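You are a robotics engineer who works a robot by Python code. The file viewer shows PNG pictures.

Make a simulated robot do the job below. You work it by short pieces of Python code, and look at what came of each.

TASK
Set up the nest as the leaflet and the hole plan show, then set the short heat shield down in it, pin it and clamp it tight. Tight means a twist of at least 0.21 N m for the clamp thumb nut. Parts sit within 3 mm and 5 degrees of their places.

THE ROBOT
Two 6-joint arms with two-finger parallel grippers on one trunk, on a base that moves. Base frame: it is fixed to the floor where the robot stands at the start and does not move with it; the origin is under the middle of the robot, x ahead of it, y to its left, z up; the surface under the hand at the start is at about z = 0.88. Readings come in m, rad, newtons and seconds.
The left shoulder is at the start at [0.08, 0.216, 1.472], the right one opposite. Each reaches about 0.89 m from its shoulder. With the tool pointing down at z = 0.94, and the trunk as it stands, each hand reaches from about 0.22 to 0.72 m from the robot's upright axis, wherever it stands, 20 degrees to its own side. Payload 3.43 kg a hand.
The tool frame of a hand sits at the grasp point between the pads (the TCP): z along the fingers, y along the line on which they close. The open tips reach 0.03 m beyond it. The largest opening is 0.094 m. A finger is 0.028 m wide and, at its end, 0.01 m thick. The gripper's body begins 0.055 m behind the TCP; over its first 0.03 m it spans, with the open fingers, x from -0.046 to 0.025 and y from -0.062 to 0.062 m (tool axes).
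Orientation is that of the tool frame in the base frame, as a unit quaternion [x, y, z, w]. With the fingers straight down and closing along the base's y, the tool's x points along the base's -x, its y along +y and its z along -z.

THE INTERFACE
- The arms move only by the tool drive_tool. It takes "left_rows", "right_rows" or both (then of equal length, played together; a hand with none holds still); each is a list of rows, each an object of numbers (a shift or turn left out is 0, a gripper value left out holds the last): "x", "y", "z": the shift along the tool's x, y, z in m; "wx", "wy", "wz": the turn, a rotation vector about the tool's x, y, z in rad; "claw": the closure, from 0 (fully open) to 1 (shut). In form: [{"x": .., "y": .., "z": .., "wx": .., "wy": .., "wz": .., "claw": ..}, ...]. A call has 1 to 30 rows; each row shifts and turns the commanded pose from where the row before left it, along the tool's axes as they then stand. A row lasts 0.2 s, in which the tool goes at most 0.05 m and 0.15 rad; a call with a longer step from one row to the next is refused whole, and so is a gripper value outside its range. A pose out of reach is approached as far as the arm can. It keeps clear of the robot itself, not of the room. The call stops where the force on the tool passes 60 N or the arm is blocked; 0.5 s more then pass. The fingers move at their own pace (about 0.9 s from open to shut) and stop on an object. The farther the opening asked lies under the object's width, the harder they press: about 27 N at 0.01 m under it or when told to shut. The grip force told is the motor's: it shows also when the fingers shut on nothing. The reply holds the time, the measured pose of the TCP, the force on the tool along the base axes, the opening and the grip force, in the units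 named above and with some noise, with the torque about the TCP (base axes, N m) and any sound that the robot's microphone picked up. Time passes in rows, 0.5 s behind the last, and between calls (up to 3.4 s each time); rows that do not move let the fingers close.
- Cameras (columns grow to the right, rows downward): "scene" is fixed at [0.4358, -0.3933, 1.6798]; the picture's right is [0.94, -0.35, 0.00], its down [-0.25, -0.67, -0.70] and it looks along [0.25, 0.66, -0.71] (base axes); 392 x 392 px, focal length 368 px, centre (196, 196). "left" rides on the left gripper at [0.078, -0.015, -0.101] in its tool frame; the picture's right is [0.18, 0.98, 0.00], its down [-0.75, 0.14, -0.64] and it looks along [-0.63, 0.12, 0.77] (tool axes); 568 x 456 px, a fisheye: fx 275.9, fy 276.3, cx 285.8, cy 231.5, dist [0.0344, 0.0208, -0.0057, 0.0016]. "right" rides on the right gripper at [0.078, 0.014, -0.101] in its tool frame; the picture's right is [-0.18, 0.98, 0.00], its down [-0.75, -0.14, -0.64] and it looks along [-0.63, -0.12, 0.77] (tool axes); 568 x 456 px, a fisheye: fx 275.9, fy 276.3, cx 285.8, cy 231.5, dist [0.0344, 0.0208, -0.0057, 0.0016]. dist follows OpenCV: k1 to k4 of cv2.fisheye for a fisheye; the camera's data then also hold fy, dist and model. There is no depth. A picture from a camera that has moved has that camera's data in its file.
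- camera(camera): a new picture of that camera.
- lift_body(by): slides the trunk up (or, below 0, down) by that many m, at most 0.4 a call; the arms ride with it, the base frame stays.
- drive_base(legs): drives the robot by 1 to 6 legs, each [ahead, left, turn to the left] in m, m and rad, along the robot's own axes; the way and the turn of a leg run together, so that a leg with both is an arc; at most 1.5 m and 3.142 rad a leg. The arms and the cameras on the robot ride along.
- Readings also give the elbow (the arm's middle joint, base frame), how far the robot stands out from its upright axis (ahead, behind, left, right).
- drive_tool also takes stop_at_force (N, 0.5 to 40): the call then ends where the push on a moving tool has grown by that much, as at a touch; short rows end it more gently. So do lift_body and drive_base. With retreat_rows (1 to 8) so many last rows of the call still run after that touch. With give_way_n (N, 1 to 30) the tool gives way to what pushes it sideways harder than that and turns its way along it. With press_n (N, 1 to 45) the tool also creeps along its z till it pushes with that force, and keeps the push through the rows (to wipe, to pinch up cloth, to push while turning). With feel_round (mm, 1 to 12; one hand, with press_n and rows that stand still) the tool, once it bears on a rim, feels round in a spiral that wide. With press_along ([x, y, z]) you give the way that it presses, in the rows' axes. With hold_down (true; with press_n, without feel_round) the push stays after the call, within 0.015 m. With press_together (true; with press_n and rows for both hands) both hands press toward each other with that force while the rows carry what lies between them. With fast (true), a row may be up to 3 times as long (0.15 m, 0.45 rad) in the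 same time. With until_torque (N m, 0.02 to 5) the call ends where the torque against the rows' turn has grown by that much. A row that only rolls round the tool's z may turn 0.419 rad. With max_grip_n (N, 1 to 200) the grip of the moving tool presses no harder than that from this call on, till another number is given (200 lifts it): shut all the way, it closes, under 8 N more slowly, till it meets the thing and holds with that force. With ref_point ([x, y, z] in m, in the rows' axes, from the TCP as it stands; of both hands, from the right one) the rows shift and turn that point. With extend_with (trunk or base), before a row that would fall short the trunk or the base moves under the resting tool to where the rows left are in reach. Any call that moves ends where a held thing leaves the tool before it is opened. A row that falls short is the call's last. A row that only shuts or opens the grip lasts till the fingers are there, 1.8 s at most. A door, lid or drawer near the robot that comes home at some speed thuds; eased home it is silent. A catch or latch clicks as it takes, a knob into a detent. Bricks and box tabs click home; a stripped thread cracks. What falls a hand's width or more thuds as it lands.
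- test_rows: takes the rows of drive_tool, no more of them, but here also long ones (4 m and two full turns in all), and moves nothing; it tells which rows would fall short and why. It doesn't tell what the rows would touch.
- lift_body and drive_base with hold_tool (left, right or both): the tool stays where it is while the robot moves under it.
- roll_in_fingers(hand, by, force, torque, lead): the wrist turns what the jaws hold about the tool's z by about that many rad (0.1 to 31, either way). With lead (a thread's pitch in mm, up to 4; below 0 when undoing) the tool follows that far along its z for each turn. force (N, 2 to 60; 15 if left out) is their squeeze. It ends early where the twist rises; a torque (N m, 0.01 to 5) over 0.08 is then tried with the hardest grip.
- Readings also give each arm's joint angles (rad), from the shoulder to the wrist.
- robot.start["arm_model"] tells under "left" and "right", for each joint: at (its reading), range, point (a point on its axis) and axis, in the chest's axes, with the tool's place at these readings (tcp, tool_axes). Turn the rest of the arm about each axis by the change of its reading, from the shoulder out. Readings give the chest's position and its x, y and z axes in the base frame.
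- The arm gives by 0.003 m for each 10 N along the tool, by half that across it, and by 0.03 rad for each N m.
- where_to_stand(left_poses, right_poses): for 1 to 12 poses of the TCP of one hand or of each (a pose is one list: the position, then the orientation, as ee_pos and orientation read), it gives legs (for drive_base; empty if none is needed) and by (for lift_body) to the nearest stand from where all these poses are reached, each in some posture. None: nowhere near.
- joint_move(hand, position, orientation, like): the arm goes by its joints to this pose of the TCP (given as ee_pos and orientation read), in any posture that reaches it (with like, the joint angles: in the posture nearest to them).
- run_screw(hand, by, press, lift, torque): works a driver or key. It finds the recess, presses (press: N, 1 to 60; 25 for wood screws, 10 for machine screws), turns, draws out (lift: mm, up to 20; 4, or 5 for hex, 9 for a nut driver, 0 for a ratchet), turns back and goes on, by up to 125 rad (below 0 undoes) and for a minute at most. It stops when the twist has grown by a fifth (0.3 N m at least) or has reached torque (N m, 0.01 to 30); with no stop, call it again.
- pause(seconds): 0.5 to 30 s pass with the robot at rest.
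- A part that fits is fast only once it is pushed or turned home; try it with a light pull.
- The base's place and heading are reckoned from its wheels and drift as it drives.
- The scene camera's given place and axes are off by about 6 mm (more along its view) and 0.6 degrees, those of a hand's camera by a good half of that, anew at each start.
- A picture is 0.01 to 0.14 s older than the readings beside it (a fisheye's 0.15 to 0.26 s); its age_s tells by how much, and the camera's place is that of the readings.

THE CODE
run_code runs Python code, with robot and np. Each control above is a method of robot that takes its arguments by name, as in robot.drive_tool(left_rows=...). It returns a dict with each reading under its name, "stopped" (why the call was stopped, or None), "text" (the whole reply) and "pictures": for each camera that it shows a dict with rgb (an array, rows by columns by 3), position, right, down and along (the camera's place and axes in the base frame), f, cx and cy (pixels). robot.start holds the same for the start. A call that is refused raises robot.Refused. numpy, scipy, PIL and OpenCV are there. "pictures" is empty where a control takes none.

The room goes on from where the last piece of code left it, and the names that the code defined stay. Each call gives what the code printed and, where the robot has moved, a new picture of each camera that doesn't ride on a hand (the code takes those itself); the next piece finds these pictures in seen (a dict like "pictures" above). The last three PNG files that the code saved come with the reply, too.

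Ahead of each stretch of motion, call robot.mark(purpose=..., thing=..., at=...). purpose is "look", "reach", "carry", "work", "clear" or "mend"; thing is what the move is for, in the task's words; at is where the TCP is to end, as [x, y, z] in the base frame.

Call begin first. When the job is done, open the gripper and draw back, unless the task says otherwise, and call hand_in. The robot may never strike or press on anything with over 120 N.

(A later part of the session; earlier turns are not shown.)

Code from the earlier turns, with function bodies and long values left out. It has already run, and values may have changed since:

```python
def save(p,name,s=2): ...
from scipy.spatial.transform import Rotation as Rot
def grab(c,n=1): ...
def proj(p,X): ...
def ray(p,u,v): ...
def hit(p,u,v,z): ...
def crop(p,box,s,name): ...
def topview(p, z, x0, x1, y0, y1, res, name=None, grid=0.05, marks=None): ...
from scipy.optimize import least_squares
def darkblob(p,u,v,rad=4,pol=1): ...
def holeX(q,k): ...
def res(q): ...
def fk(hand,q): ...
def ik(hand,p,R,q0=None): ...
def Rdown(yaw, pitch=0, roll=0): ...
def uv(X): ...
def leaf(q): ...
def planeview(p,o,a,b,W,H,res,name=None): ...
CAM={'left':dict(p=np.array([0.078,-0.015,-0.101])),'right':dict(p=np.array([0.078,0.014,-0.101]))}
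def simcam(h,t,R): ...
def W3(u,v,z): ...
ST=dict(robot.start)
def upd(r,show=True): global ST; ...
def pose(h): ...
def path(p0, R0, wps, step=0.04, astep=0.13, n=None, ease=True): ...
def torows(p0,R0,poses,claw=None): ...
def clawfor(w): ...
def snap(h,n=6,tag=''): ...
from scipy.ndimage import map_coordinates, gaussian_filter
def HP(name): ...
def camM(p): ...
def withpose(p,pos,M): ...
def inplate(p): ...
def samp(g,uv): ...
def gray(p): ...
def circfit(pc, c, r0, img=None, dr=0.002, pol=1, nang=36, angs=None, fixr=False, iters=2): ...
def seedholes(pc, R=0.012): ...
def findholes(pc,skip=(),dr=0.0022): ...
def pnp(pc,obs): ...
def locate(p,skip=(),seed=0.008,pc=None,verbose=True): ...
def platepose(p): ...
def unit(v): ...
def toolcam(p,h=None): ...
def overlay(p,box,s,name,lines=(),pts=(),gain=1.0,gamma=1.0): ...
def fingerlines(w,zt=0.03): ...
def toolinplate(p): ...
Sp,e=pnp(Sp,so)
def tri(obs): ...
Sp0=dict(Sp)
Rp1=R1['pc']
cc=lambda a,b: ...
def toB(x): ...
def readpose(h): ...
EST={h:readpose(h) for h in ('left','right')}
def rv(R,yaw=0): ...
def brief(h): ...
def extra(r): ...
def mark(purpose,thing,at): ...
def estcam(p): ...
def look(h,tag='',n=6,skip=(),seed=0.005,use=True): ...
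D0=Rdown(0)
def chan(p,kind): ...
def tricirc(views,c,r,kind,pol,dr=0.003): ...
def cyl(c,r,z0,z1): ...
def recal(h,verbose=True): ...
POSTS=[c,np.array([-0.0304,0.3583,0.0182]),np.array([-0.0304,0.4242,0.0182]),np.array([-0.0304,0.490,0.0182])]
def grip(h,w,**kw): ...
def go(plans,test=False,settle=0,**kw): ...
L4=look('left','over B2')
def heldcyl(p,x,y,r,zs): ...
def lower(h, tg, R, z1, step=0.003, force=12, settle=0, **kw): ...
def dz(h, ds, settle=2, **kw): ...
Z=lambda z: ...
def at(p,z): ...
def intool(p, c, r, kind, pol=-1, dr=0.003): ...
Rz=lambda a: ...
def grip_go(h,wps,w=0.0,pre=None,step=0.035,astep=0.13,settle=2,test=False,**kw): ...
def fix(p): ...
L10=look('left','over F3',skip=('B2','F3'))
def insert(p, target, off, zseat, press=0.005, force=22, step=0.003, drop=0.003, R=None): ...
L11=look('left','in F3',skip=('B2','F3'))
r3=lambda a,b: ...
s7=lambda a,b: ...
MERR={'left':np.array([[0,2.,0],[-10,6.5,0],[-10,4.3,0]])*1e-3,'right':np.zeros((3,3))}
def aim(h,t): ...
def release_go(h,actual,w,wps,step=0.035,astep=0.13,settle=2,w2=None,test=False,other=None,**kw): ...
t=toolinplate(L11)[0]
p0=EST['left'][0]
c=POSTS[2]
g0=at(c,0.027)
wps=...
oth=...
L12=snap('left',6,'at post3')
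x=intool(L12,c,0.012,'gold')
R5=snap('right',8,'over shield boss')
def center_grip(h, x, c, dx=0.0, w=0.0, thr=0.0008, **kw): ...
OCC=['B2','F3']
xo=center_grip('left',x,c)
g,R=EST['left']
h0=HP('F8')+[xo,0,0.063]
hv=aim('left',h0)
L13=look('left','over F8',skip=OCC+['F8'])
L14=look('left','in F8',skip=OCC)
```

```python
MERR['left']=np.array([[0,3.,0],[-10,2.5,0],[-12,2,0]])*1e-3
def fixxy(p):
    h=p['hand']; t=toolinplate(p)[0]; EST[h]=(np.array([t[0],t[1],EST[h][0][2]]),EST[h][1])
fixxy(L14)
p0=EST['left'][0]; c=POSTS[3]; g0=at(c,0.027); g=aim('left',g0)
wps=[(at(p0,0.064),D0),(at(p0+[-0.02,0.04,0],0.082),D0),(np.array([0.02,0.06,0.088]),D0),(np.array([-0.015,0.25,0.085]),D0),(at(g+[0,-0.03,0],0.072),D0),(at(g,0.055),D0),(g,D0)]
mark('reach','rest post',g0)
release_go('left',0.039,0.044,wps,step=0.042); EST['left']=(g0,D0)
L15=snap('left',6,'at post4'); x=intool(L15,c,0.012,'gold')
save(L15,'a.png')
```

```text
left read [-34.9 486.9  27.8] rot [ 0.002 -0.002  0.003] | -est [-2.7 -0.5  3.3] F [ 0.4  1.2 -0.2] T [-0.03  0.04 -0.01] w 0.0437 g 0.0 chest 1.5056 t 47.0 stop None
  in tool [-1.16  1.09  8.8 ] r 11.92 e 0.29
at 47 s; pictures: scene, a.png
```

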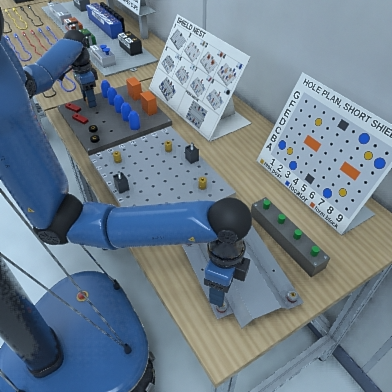

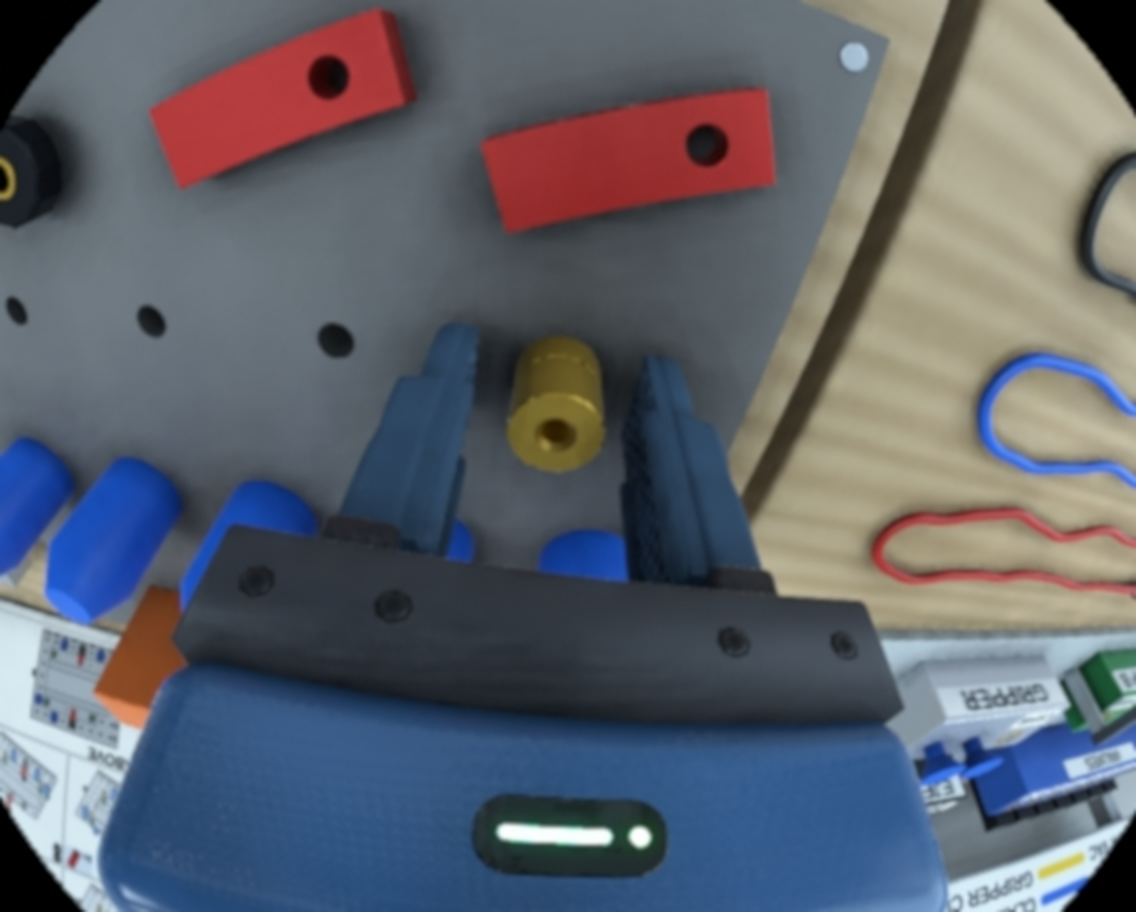

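```python
xo=center_grip('left',x,c)-0.0009; assert 0.021<ST['left_grip_width']<0.026
g,R=EST['left']; h0=HP('B8')+[xo,0,0.063]; hv=aim('left',h0)
mark('carry','rest post to B8',h0)
go({'left':dict(wps=[(g+[0,0,0.028],R),(g+[0.002,-0.04,0.05],D0),(np.array([-0.02,0.25,0.085]),D0),(np.array([-0.028,0.05,0.085]),D0),(hv+[0.012,0.03,0.008],D0),(hv,D0)],step=0.042)},settle=2)
EST['left']=(h0,D0)
L16=look('left','over B8',skip=OCC+['B8'])
def faredge(p,zt,r,x0,kind='gold',half=0.45):
    # x of a held upright round part from the far rim of its top, at zt in the tool frame
    pc=toolcam(p); g=chan(p,kind); out=[]
    for a in np.linspace(-half,half,9):
        rr=np.linspace(r-0.004,r+0.004,81); X=np.stack([x0-rr*np.cos(a),rr*np.sin(a),0*rr+zt],1)
        I=gaussian_filter(samp(g,proj(pc,X)),2); G=-np.gradient(I); w=np.clip(G-0.6*G.max(),0,None); re=(w*rr).sum()/w.sum()
        out.append(x0-(re-r)/np.cos(a))
    return float(np.median(out))
for p,x0,zt in ((L4,0.0005,0.0086),(L10,0.0035,0.0092),(L13,-0.0005,0.0089),(L16,xo,0.009)): print(round(faredge(p,zt,0.012,x0)*1000,2))
overlay(L16['pc'],(235,145,320,245),8,'a.png',heldcyl(L16,xo,0,0.012,(0.009,0.039))+cyl(HP('B8'),0.005,0,0),gamma=0.7);
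```

```text
left read [-33.6 487.7  29.1] rot [ 0.002 -0.002  0.003] | -est [-2.1 -2.3  2.1] F [-0.5  0.2 -1.1] T [-0.03 -0.03  0.01] w 0.0234 g 27.0 chest 1.5059 t 48.6 stop None
left read [ -79.2 -121.6   61.1] rot [ 0.004 -0.     0.003] | -est [ 1.1 -2.6 -2.5] F [-0.2 -0.1 -1. ] T [ 0.03 -0.02 -0.03] w 0.0234 g 27.0 chest 1.5059 t 52.7 stop None
over B8 24 holes; tool [ -81.   -120.61   60.7 ] rot [ 0.0026 -0.0043  0.0056] | -est [ 1.06 -0.61 -2.3 ] [ 0.0026 -0.0043  0.0056] | -read [-1.8  1.  -0.4] [-0.0014 -0.0039  0.0022]
2.42
5.63
1.16
0.99
at 53 s; pictures: scene, a.png
```

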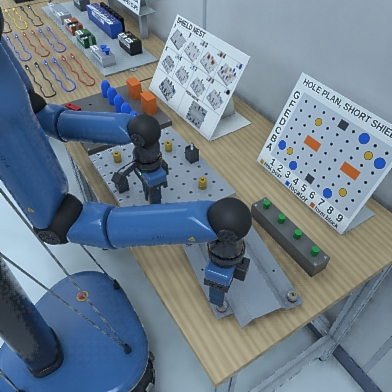

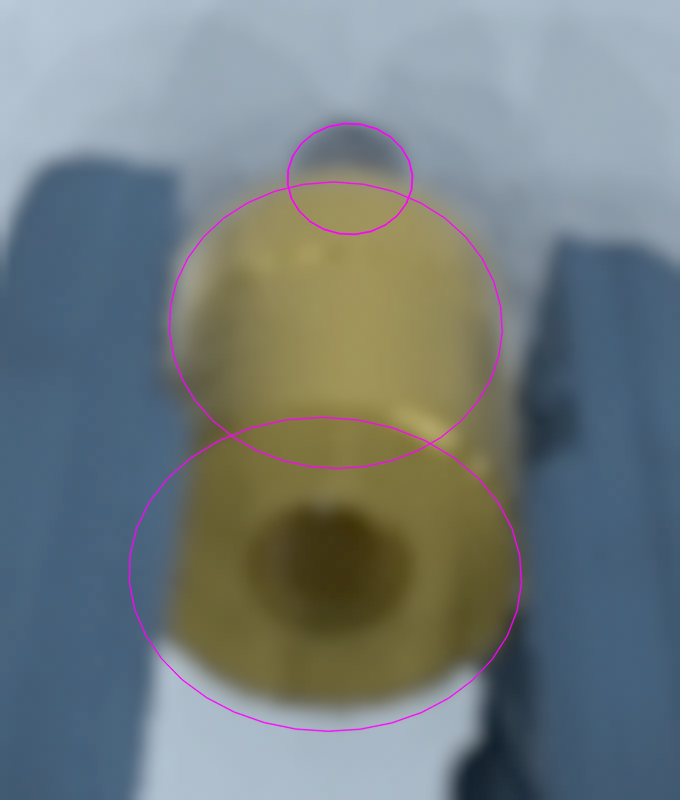

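```python
mark('work','rest post into B8',HP('B8')+[0,0,0.039])
insert(L16,HP('B8'),[-0.0009,0,0.052],0.0392,force=18); OCC.append('B8')
L17=look('left','in B8',skip=OCC)
a=overlay(L17['pc'],(235,145,320,245),7,'a.png',cyl(HP('B8'),0.012,0,0.03),gamma=0.7)
S2=dict(Sp); S2['rgb']=grab('scene',10)['rgb']; S2.pop('g',None)
overlay(S2,(95,70,165,135),14,'b.png')
overlay(L10['pc'],(460,140,568,330),6,'c.png');
```

```text
tip [ -79.9 -120.5    8.7] correct [-0.12  0.47]
left read [ -79.3 -122.4   40.7] rot [ 0.002 -0.004  0.003] | -est [ 1.8 -2.2  6.5] F [0.3 0.5 8.5] T [-0.01  0.08 -0.01] w 0.0234 g 26.7 chest 1.506 t 55.0 stop None
in B8 23 holes; tool [ -80.91 -119.76   38.93] rot [-0.0025 -0.0054  0.0059] | -est [0.21 0.38 4.73] [-0.0025 -0.0054  0.0059] | -read [-1.6  2.6 -1.8] [-0.004  -0.0012  0.0024]
at 55 s; pictures: scene, a.png, b.png, c.png
```

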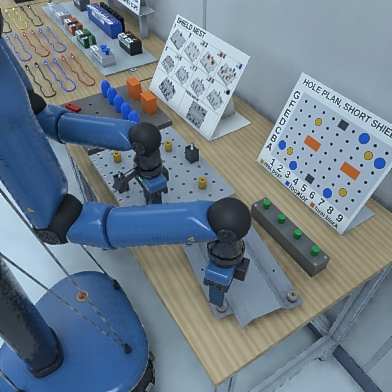

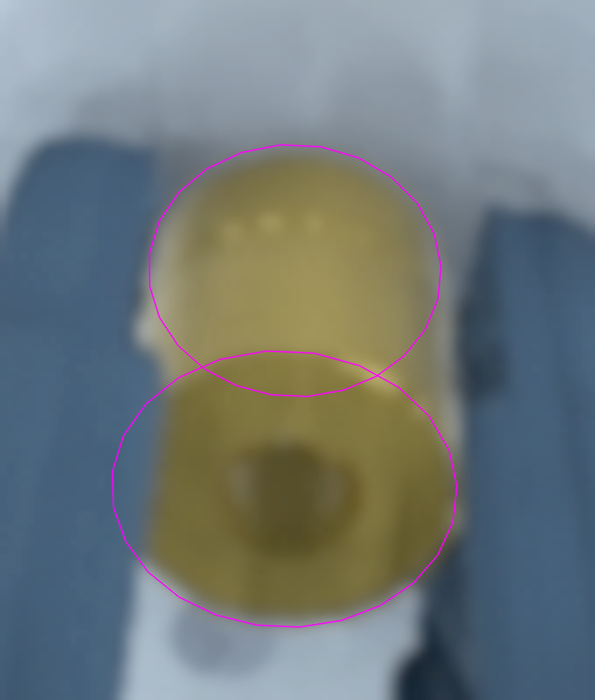

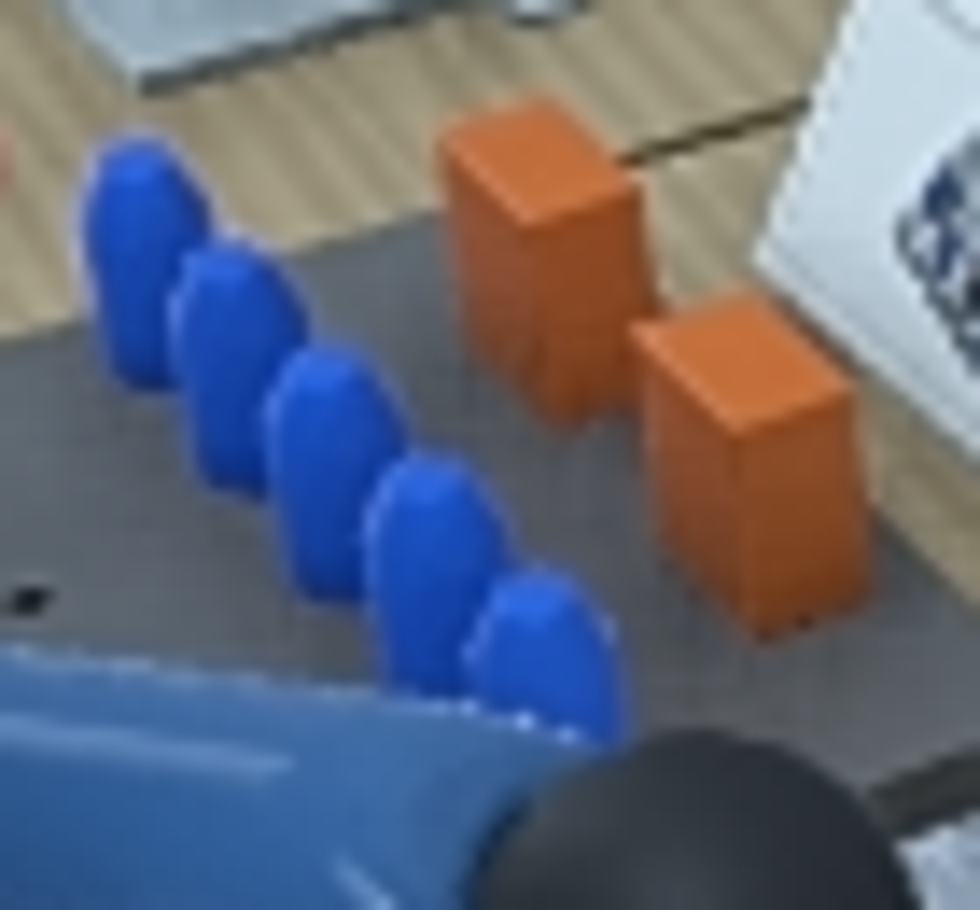

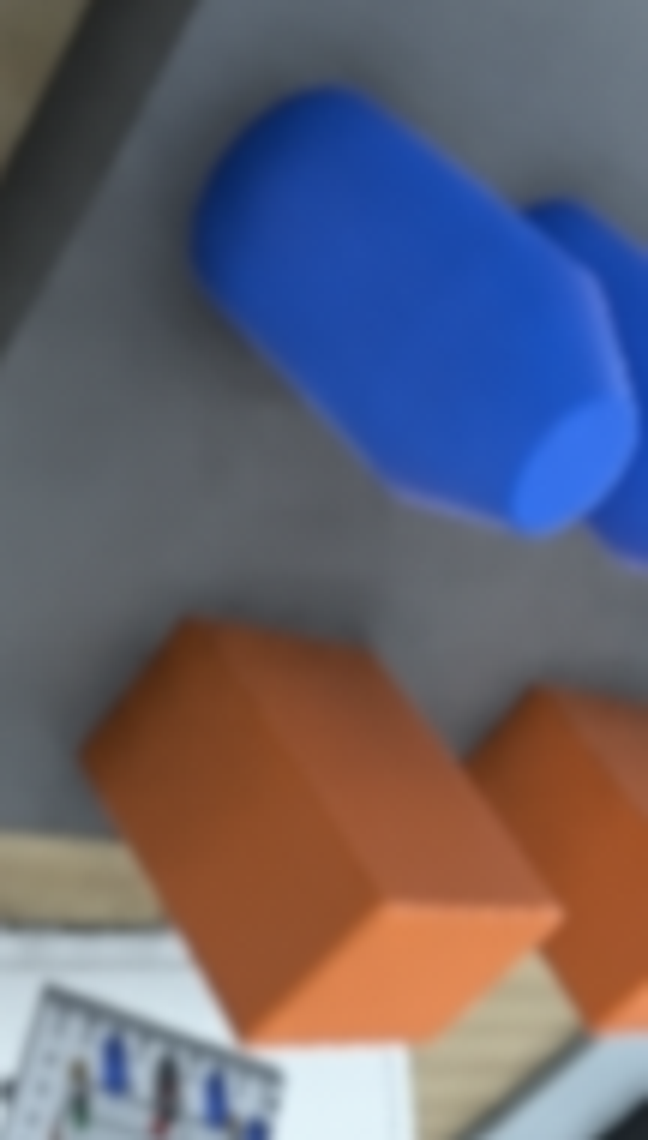

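```python
s14=lambda a,b:(95+a/14,70+b/14); l6=lambda a,b:(460+a/6,140+b/6); Lx=L10['pc']
def boxpts(q):
    u,v,a,b,z1=q; return {(su,sv,t):np.array([u+su*a/2,v+sv*b/2,z1 if t else -0.012]) for su in(-1,1) for sv in (-1,1) for t in (0,1)}
ob1=[(Lx,(-1,-1,0),l6(190,615)),(Lx,(1,-1,0),l6(77,757)),(Lx,(-1,1,0),l6(368,645)),(Lx,(-1,-1,1),l6(388,900)),(Lx,(1,-1,1),l6(243,1046)),(Lx,(-1,1,1),l6(567,908)),(Lx,(1,1,1),l6(428,1040)),
(S2,(-1,-1,1),s14(742,435)),(S2,(1,-1,1),s14(852,387)),(S2,(1,1,1),s14(745,290)),(S2,(-1,1,1),s14(632,328)),(S2,(-1,-1,0),s14(762,645))]
ob2=[(Lx,(-1,-1,0),l6(540,682)),(Lx,(1,-1,1),l6(596,1034)),(S2,(-1,-1,1),s14(532,226)),(S2,(1,-1,1),s14(636,182)),(S2,(1,1,1),s14(540,96)),(S2,(-1,1,1),s14(438,135)),(S2,(-1,-1,0),s14(566,432))]
def rs(q):
    b1=boxpts(q[:5]); b2=boxpts([q[5],q[6],q[2],q[3],q[4]])
    return np.concatenate([proj(p,b1[k])[0]-o for p,k,o in ob1]+[proj(p,b2[k])[0]-o for p,k,o in ob2])
o=least_squares(rs,[0.135,0.33,0.04,0.07,0.05,0.135,0.45]); print(o.x.round(4),o.fun.round(1)); BQ=o.x
X,e=tri([(Lx,l6(575,467)),(Rp1,(1121/2,139/2)),(Sp0,cc(503,283))]); print(X.round(4),e)
for i,(a,b) in enumerate(((543,587),(432,470),(328,360),(232,255),(140,152))): print(hit(S2,*s14(a,b),X[2]).round(4))
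def loclines(c,z0=0,r=0.019,zc=0.046,zt=0.07,rt=0.01): return cyl(c,r,z0,z0+zc)+cyl(c,rt,z0+zt,z0+zt)
overlay(Lx,(460,140,568,330),6,'a.png',loclines(X,-0.012));
overlay(L15|{k:estcam(L15)[k] for k in ()},(0,200,200,380),5,'b.png');
```

```text
[0.1401 0.3317 0.0352 0.056  0.052  0.1405 0.4531] [-0.2 -0.6  0.2 -0.5  0.6  0.3 -0.1  0.5 -0.2 -0.3 -0.6  0.5 -0.1 -0.2
 -1.  -0.5 -0.   0.   0.4  0.  -0.2  0.  -0.7 -0.1 -0.4 -0.1 -0.5 -0.2
 -0.9 -0.6  0.2 -0.   0.5 -0.1 -0.5 -0.4 -1.2 -0.2]
[0.0492 0.2602 0.0538] [array([0. , 1.9]), array([-0.7, -0. ]), array([-0.3,  0.2])]
[0.051  0.262  0.0538]
[0.0503 0.3236 0.0538]
[0.0497 0.3848 0.0538]
[0.0498 0.446  0.0538]
[0.0504 0.509  0.0538]
at 55 s; pictures: a.png, b.png
```

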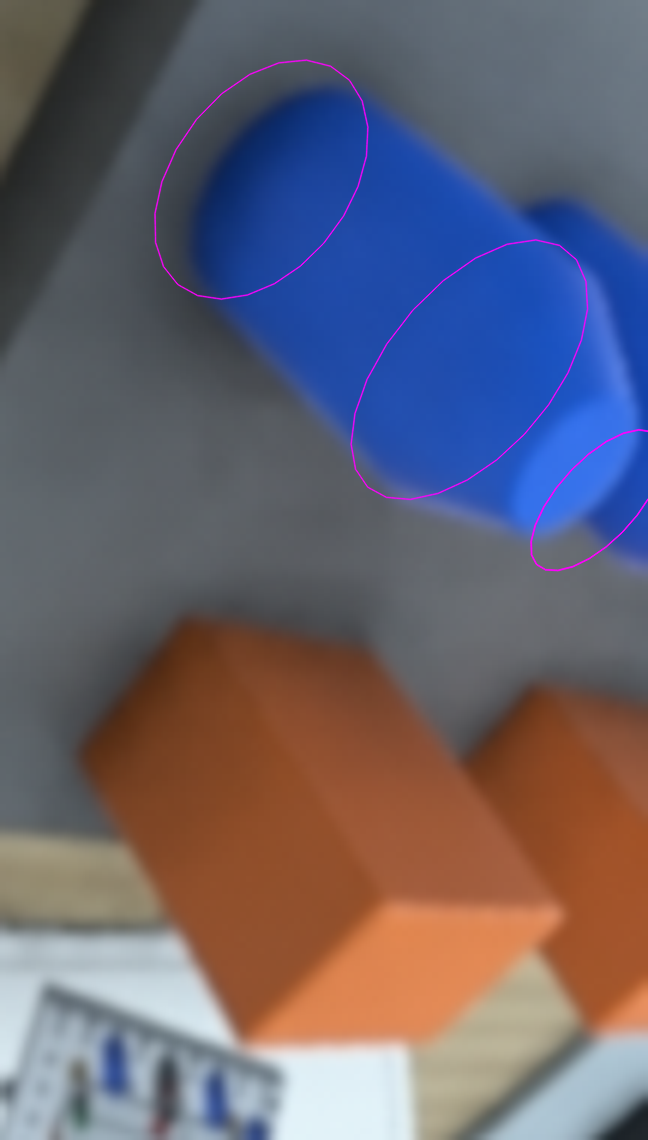

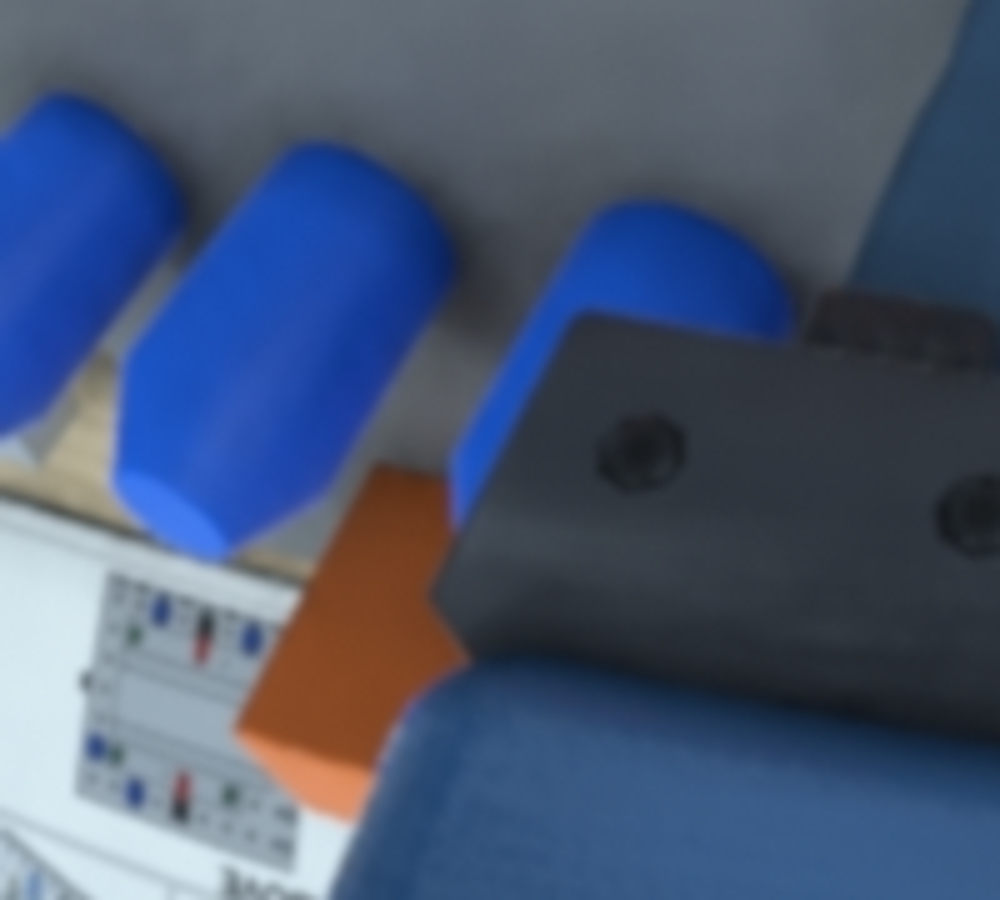

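```python
fixxy(L17)
p0=EST['left'][0]; c=np.array([0.140,0.3317,0.052]); g0=at(c,0.047); g=aim('left',g0)
wps=[(at(p0,0.066),D0),(at(p0+[0.025,0.03,0],0.09),D0),(np.array([0.01,0.07,0.112]),D0),(np.array([0.10,0.22,0.118]),D0),(at(g+[-0.003,-0.02,0],0.11),D0),(at(g,0.09),D0),(g,D0)]
mark('reach','form block',g0)
release_go('left',0.039,0.044,wps,step=0.042,w2=0.08); EST['left']=(g0,D0)
L18=look('left','at block1',skip=OCC)
def boxlines(c,a,b,z0,z1,R=np.eye(3),t=np.zeros(3)):
    sq=lambda z:np.array([[c[0]+su*a/2,c[1]+sv*b/2,z] for su,sv in ((-1,-1),(1,-1),(1,1),(-1,1),(-1,-1))])
    L=[sq(z0),sq(z1)]+[np.array([sq(z0)[i],sq(z1)[i]]) for i in range(4)]
    return [l@R.T+t for l in L]
overlay(L18['pc'] or estcam(L18),(0,0,568,330),3,'a.png',boxlines(c,0.036,0.056,-0.012,0.052));
```

```text
left read [137.  331.2  51.8] rot [0.008 0.001 0.005] | -est [-1.6 -1.6  3.1] F [-0.7 -0.   0.4] T [-0.01  0.01 -0.01] w 0.0795 g 0.0 chest 1.5059 t 59.6 stop None
few holes 1
at 60 s; pictures: scene, a.png
```

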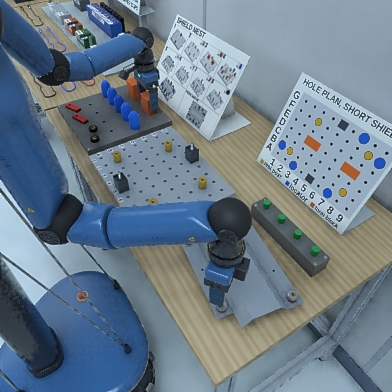

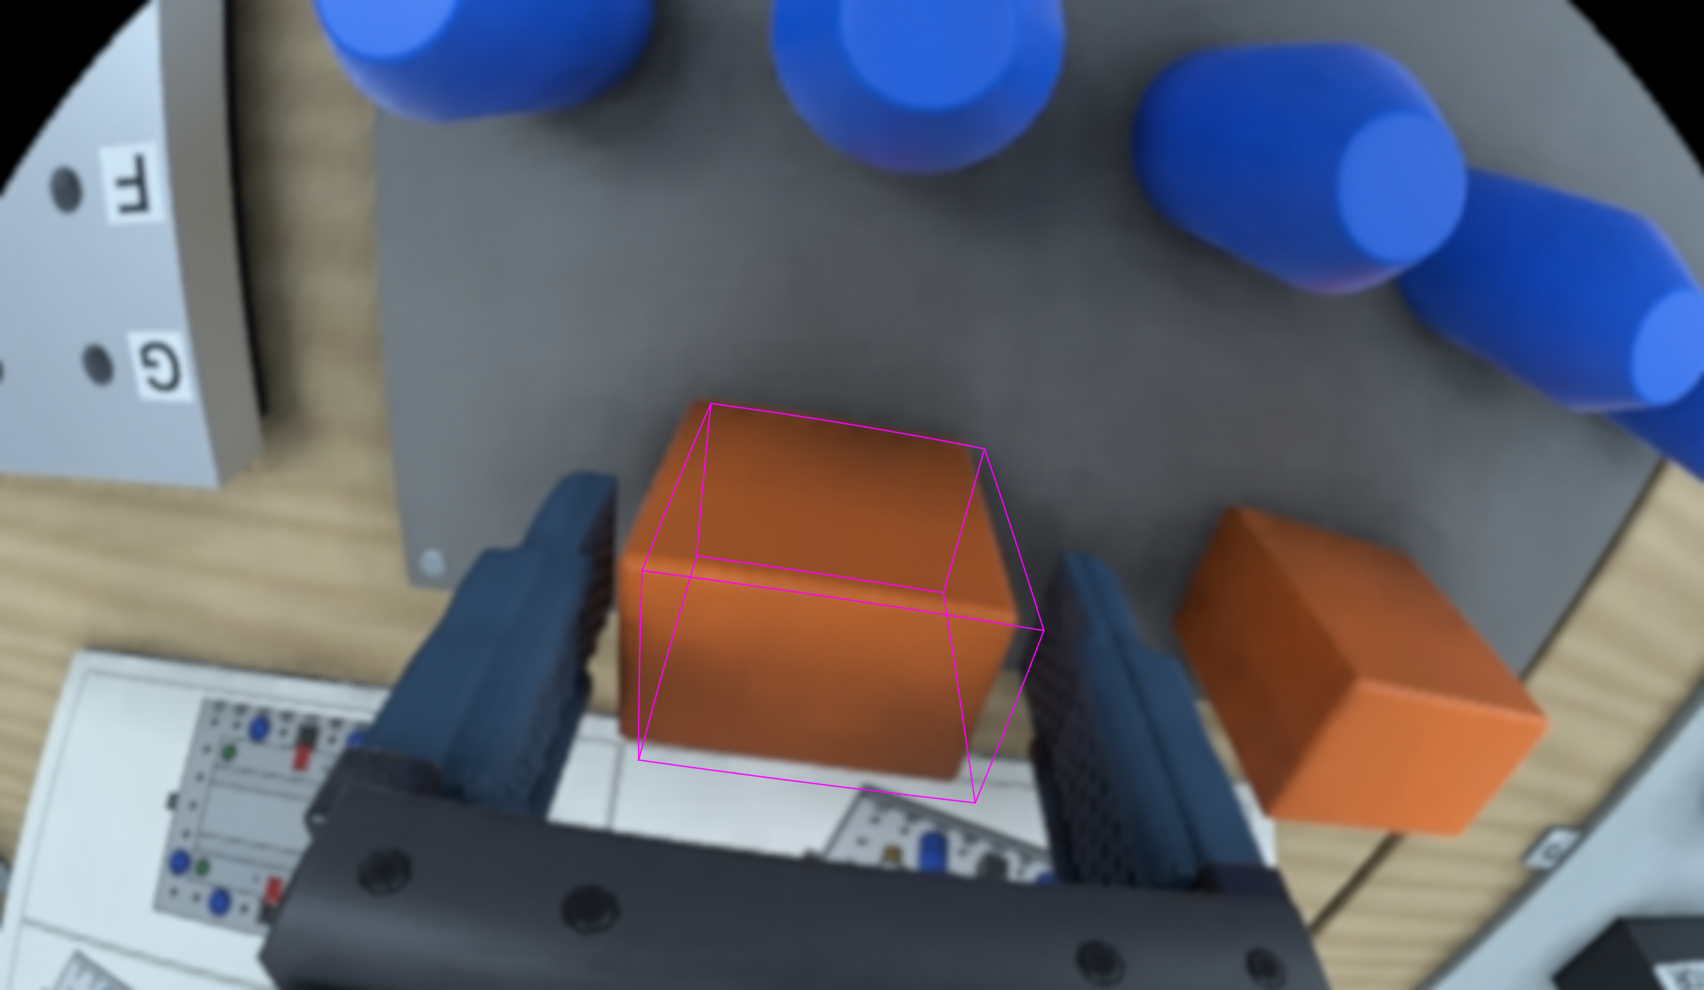

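```python
def fitbox(p,obs,extra_pts=(),c0=(0.14,0.3317),fixc=False,dims=None):
    pc=estcam(p); M0=readpose(p['hand'])[1]@CAM[p['hand']]['R']; p0=pc['position']
    def un(x):
        q=withpose(pc,p0+x[:3],Rot.from_rotvec(x[3:6]).as_matrix()@M0); d=x[8:11] if dims is None else dims
        return q,boxpts([x[6],x[7],d[0],d[1],d[2]])
    def f(x):
        q,b=un(x)
        return np.concatenate([proj(q,b[k])[0]-np.array(o) for k,o in obs.items()]+[2*(proj(q,X)[0]-np.array(o)) for X,o in extra_pts]+[x[3:6]/0.008,(x[6:8]-c0)/(1e-5 if fixc else 0.003),(x[8:11]-[0.036,0.056,0.052])/0.002])
    o=least_squares(f,np.r_[np.zeros(6),c0,0.036,0.056,0.052],x_scale=1e-3); q,b=un(o.x); p['pc']=q; q['obs']={}
    print('box',o.x[6:].round(4),'res',o.fun[:2*len(obs)+2*len(extra_pts)].round(1)); return o.x[6:]
d3=lambda a,b:(a/3,b/3)
bq=fitbox(L18,{(-1,-1,0):d3(697,400),(-1,1,0):d3(968,443),(-1,-1,1):d3(620,553),(-1,1,1):d3(1019,613),(1,-1,1):d3(619,737),(1,1,1):d3(957,781)},[(HP('F1'),d3(66,189)),(HP('G1'),d3(97,364))])
t,R=toolinplate(L18); print(t,rv(R)); c=np.array([bq[0],bq[1],bq[4]]); x=R.T@(c-t); print(x)
for v in (0.385,):
    print(circfit(L18['pc'],[0.05,v,0.054],0.01,chan(L18,'G'),dr=0.004,pol=-1,iters=4))
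```

```text
box [0.1407 0.3308 0.0353 0.0574 0.052 ] res [-0.8 -0.7 -0.2  0.1  0.6  0.1  0.   0.2  0.3 -0.1 -0.1  0.2 -0.3  0.1
  0.2 -0.1]
[0.14002971 0.33409748 0.05195642] [0.00171591 0.00554677 0.0049707 ]
[-6.21814796e-04 -3.32249150e-03 -2.16877932e-05]
(array([0.05113963, 0.38898681, 0.054     ]), np.float64(0.009489562216281925), 0.49399903074053286, 4.127423542092465)
at 60 s; pictures: none, as the robot has not moved
```

```python
EST['left']=(t,D0)
grip_go('left',None,pre=(np.array([t[0],c[1],0.048]),D0)); assert 0.053<ST['left_grip_width']<0.06
g,R=EST['left']; h0=np.array([-0.0006,0.06,0.085]); hv=aim('left',h0)
mark('carry','form block to D3-D4',h0)
go({'left':dict(wps=[(g+[0,0,0.03],R),(np.array([0.135,0.29,0.108]),D0),(np.array([0.11,0.2,0.12]),D0),(np.array([0.04,0.11,0.118]),D0),(hv+[0.003,0.005,0.012],D0),(hv,D0)],step=0.035)},settle=2)
EST['left']=(h0,D0)
L19=look('left','over D3',skip=OCC+['D3','D4'])
t,R=toolinplate(L19)
overlay(L19['pc'],(170,100,400,290),6,'a.png',boxlines([-0.0006,0],0.036,0.058,0.06,-0.004,R,t)+cyl(HP('D3'),0.005,0,0)+cyl(HP('D4'),0.005,0,0),gamma=0.8);
```

```text
left read [136.2 329.6  47.9] rot [ 0.006 -0.001  0.005] | -est [-3.9 -1.1 -0.1] F [-0.4 -0.9  1.2] T [-0.06  0.01 -0.02] w 0.0624 g 27.1 chest 1.5059 t 61.3 stop None
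Traceback (most recent call last):
  File "code39", line 3, in <module>
    grip_go('left',None,pre=(np.array([t[0],c[1],0.048]),D0)); assert 0.053<ST['left_grip_width']<0.06
                                                                      ^^^^^^^^^^^^^^^^^^^^^^^^^^^^^^^^
AssertionError
at 61 s; pictures: scene
```

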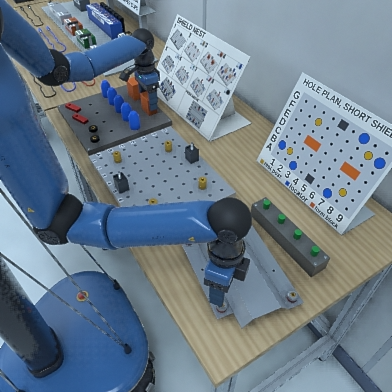

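```python
L19=snap('left',8,'grip block1')
pc=toolcam(L19)
overlay(pc,(150,100,420,310),5,'a.png',fingerlines(0.0624)+boxlines([-0.0006,0],0.036,0.058,0.06,-0.004),gamma=0.7);
```

```text
at 61 s; pictures: a.png
```

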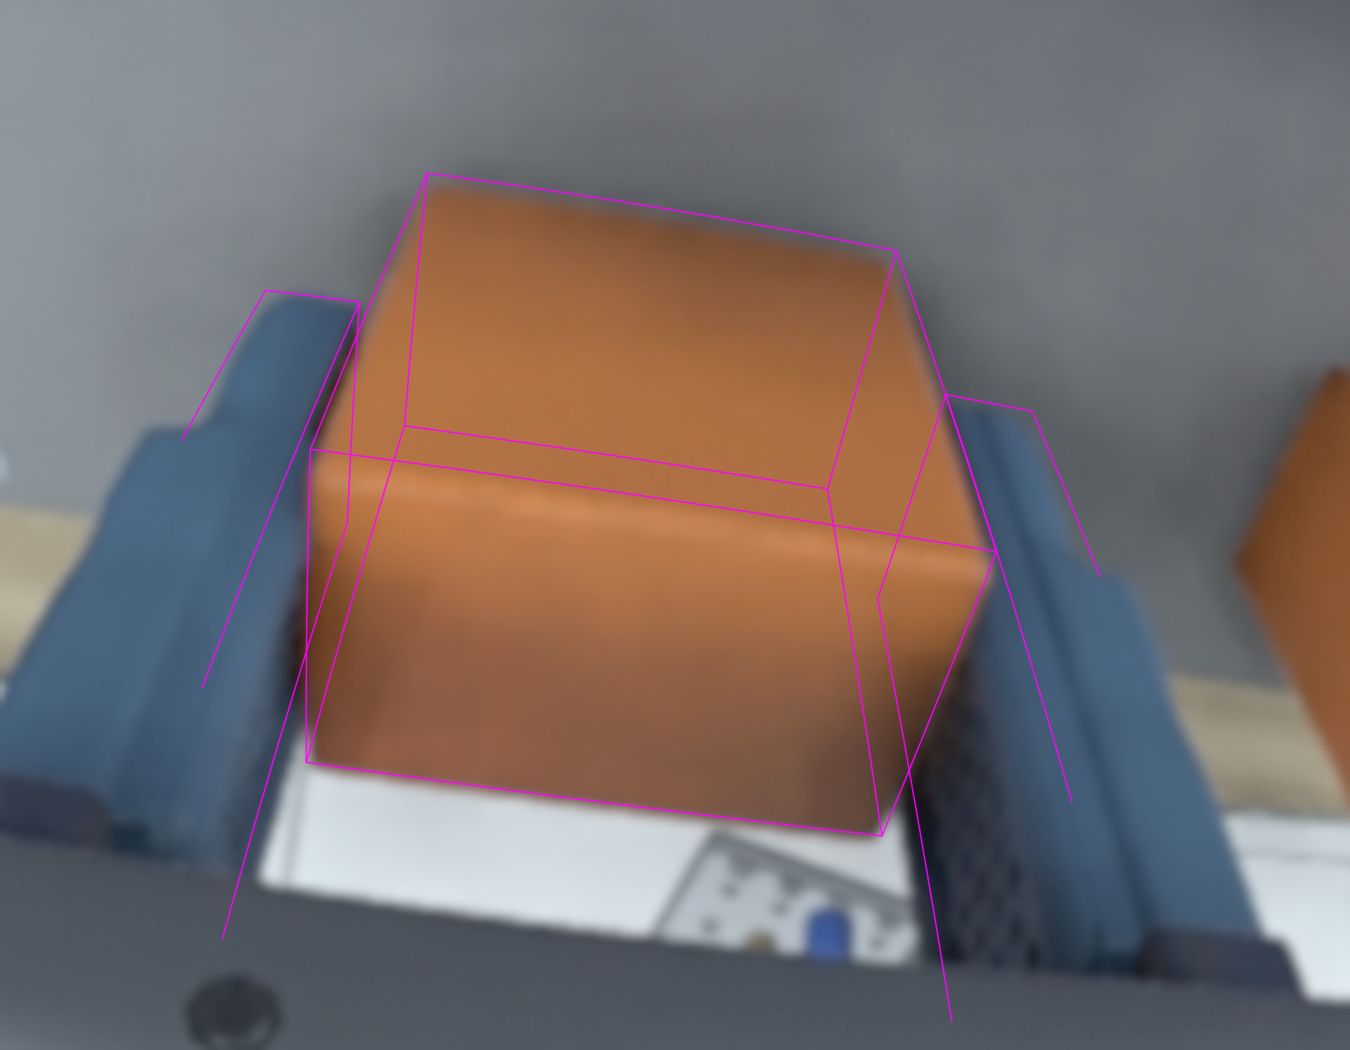

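```python
g,R=EST['left']; h0=np.array([-0.0006,0.06,0.085])
mark('carry','form block to D3-D4',h0)
go({'left':dict(wps=[(g+[0,0,0.032],R)],step=0.02)})
L20=snap('left',8,'block1 up')
overlay(toolcam(L20),(150,100,420,310),5,'a.png',fingerlines(ST['left_grip_width'])+boxlines([-0.0006,0],0.036,0.058,0.06,-0.004),gamma=0.7);
```

```text
left read [136.5 327.9  79.9] rot [ 0.006 -0.001  0.003] | -est [-3.5 -2.9 -0.1] F [-0.1  0.8 -1.2] T [ 0.   -0.04 -0.01] w 0.0624 g 26.7 chest 1.5051 t 62.3 stop None
at 62 s; pictures: scene, a.png
```

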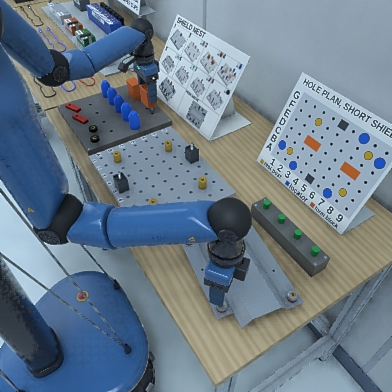

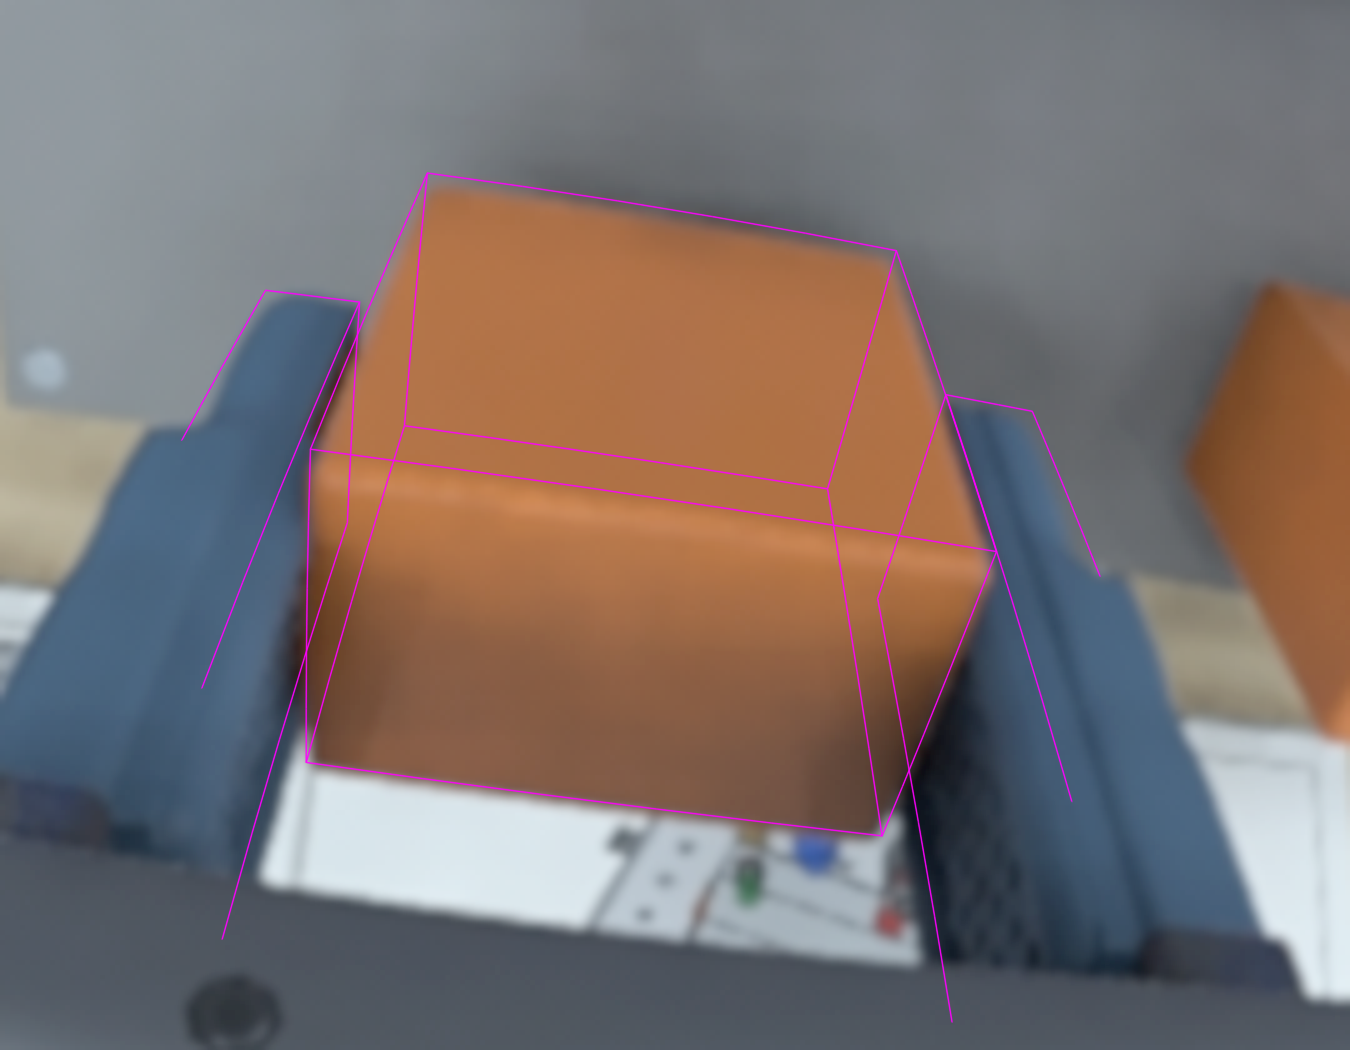

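```python
hv=aim('left',h0)
go({'left':dict(wps=[(np.array([0.135,0.29,0.108]),D0),(np.array([0.11,0.2,0.12]),D0),(np.array([0.04,0.11,0.118]),D0),(hv+[0.003,0.005,0.012],D0),(hv,D0)],step=0.035)},settle=2)
EST['left']=(h0,D0)
L21=look('left','over D3',skip=OCC+['D3','D4'])
t,R=toolinplate(L21)
overlay(L21['pc'],(170,90,400,280),6,'a.png',boxlines([-0.0012,0],0.034,0.057,0.06,-0.004,R,t)+cyl(HP('D3'),0.005,0,0)+cyl(HP('D4'),0.005,0,0),gamma=0.8);
for v in (0.3108,0.3508,0.433,0.473): print(proj(L21['pc'],[0.14,v,-0.012]))
save(L21,'b.png')
```

```text
left read [-0.2 56.7 81.7] rot [ 0.006 -0.001  0.005] | -est [-0.4 -2.6 -2.2] F [-0.   0.4 -1.5] T [ 0.01 -0.    0.  ] w 0.0624 g 27.4 chest 1.5051 t 64.9 stop None
over D3 33 holes; tool [-0.63 58.62 82.25] rot [ 0.0042 -0.0007  0.0067] | -est [-0.03 -1.38 -2.75] [ 0.0042 -0.0007  0.0067] | -read [-0.4  2.   0.6] [-0.0017 -0.0001  0.0013]
[[450.32371625 290.50104584]]
[[471.0081206  291.70246273]]
[[506.41374802 293.42873241]]
[[520.77144979 294.01014184]]
at 65 s; pictures: scene, a.png, b.png
```

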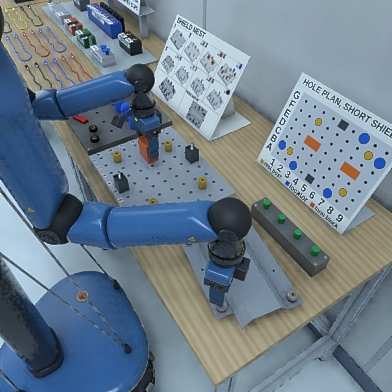

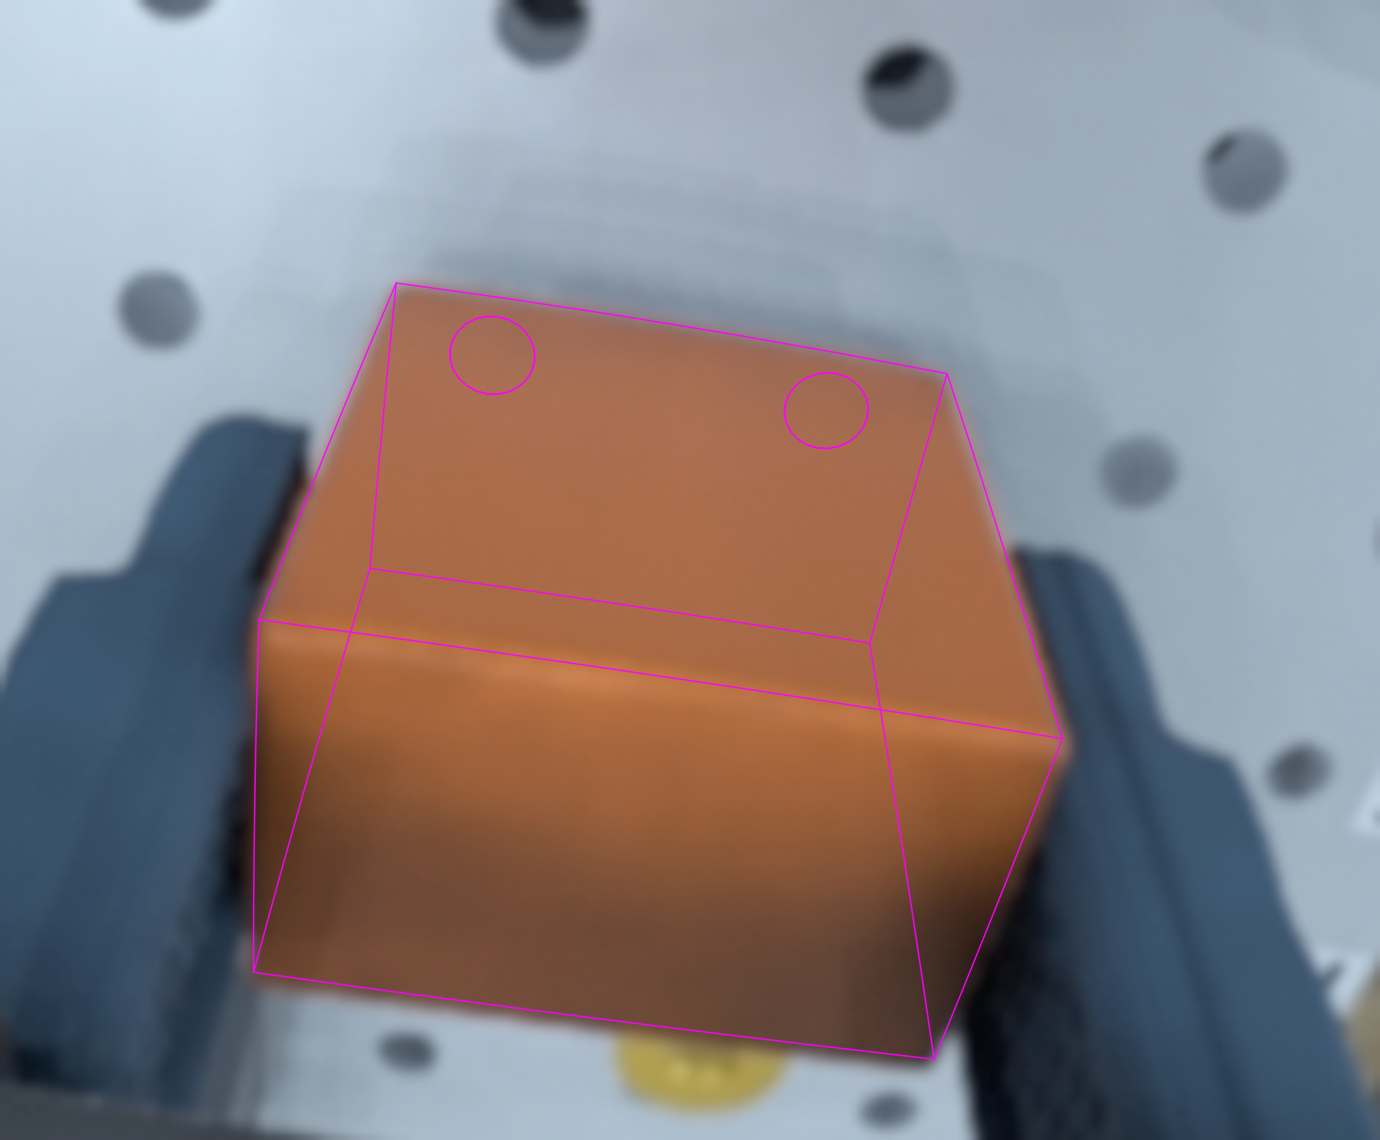

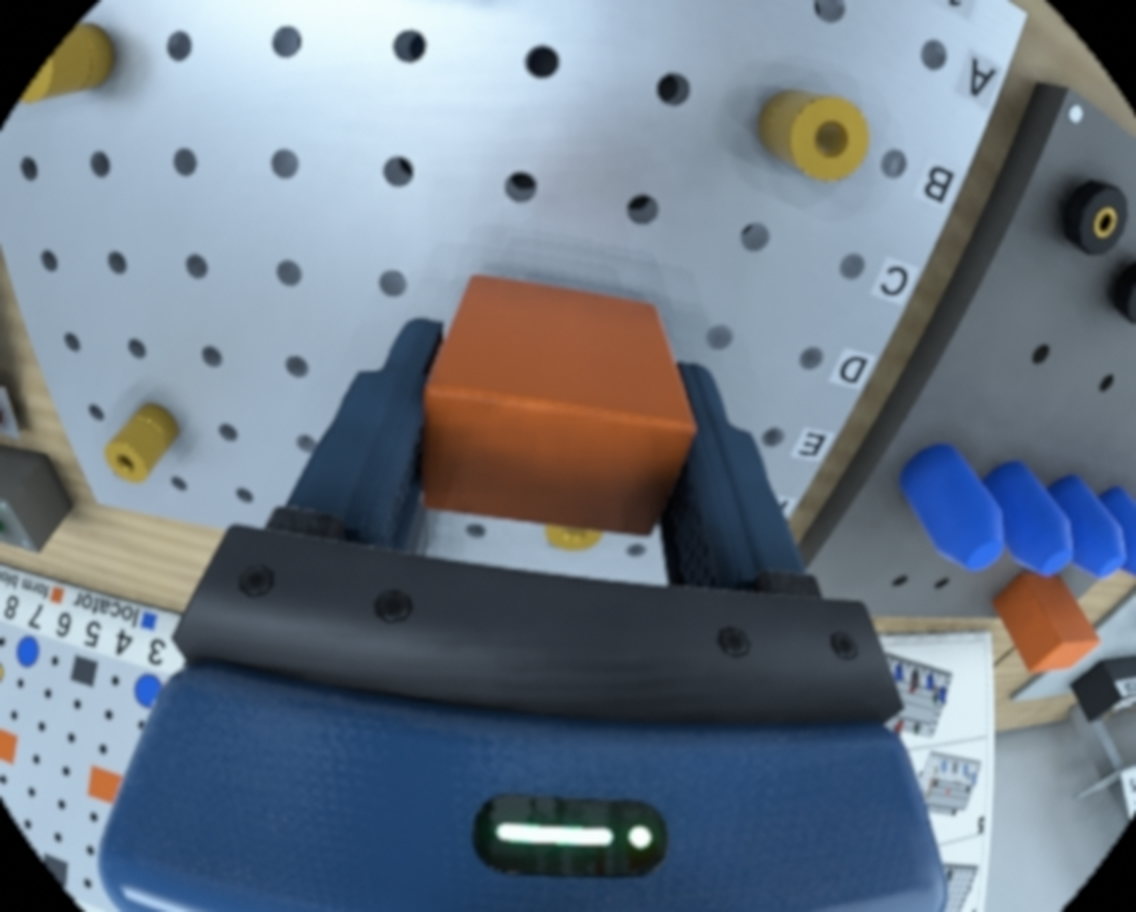

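```python
mark('work','form block into D3-D4',[0,0.06,0.06])
insert(L21,[0,0.06],[-0.0016,0,0.073],0.060,force=18); OCC+=['D3','D4']
L22=look('left','in D3',skip=OCC)
overlay(L22['pc'],(170,90,400,280),4,'a.png',boxlines([0,0.06],0.034,0.057,0,0.064),gamma=0.8);
```

```text
tip [ 1.  58.9  9.3] correct [-1.02  1.06]
left read [ 0.2 57.7 60.9] rot [ 0.006 -0.001  0.005] | -est [ 1.9 -2.   5.9] F [ 1.2  0.7 10. ] T [ 0.08  0.14 -0.03] w 0.0624 g 27.1 chest 1.5063 t 67.5 stop None
in D3 27 holes; tool [-0.91 59.52 59.66] rot [ 0.0023 -0.0007  0.0064] | -est [ 0.74 -0.16  4.66] [ 0.0023 -0.0007  0.0064] | -read [-1.1  1.8 -1.2] [-0.0037 -0.0001  0.001 ]
at 68 s; pictures: scene, a.png
```

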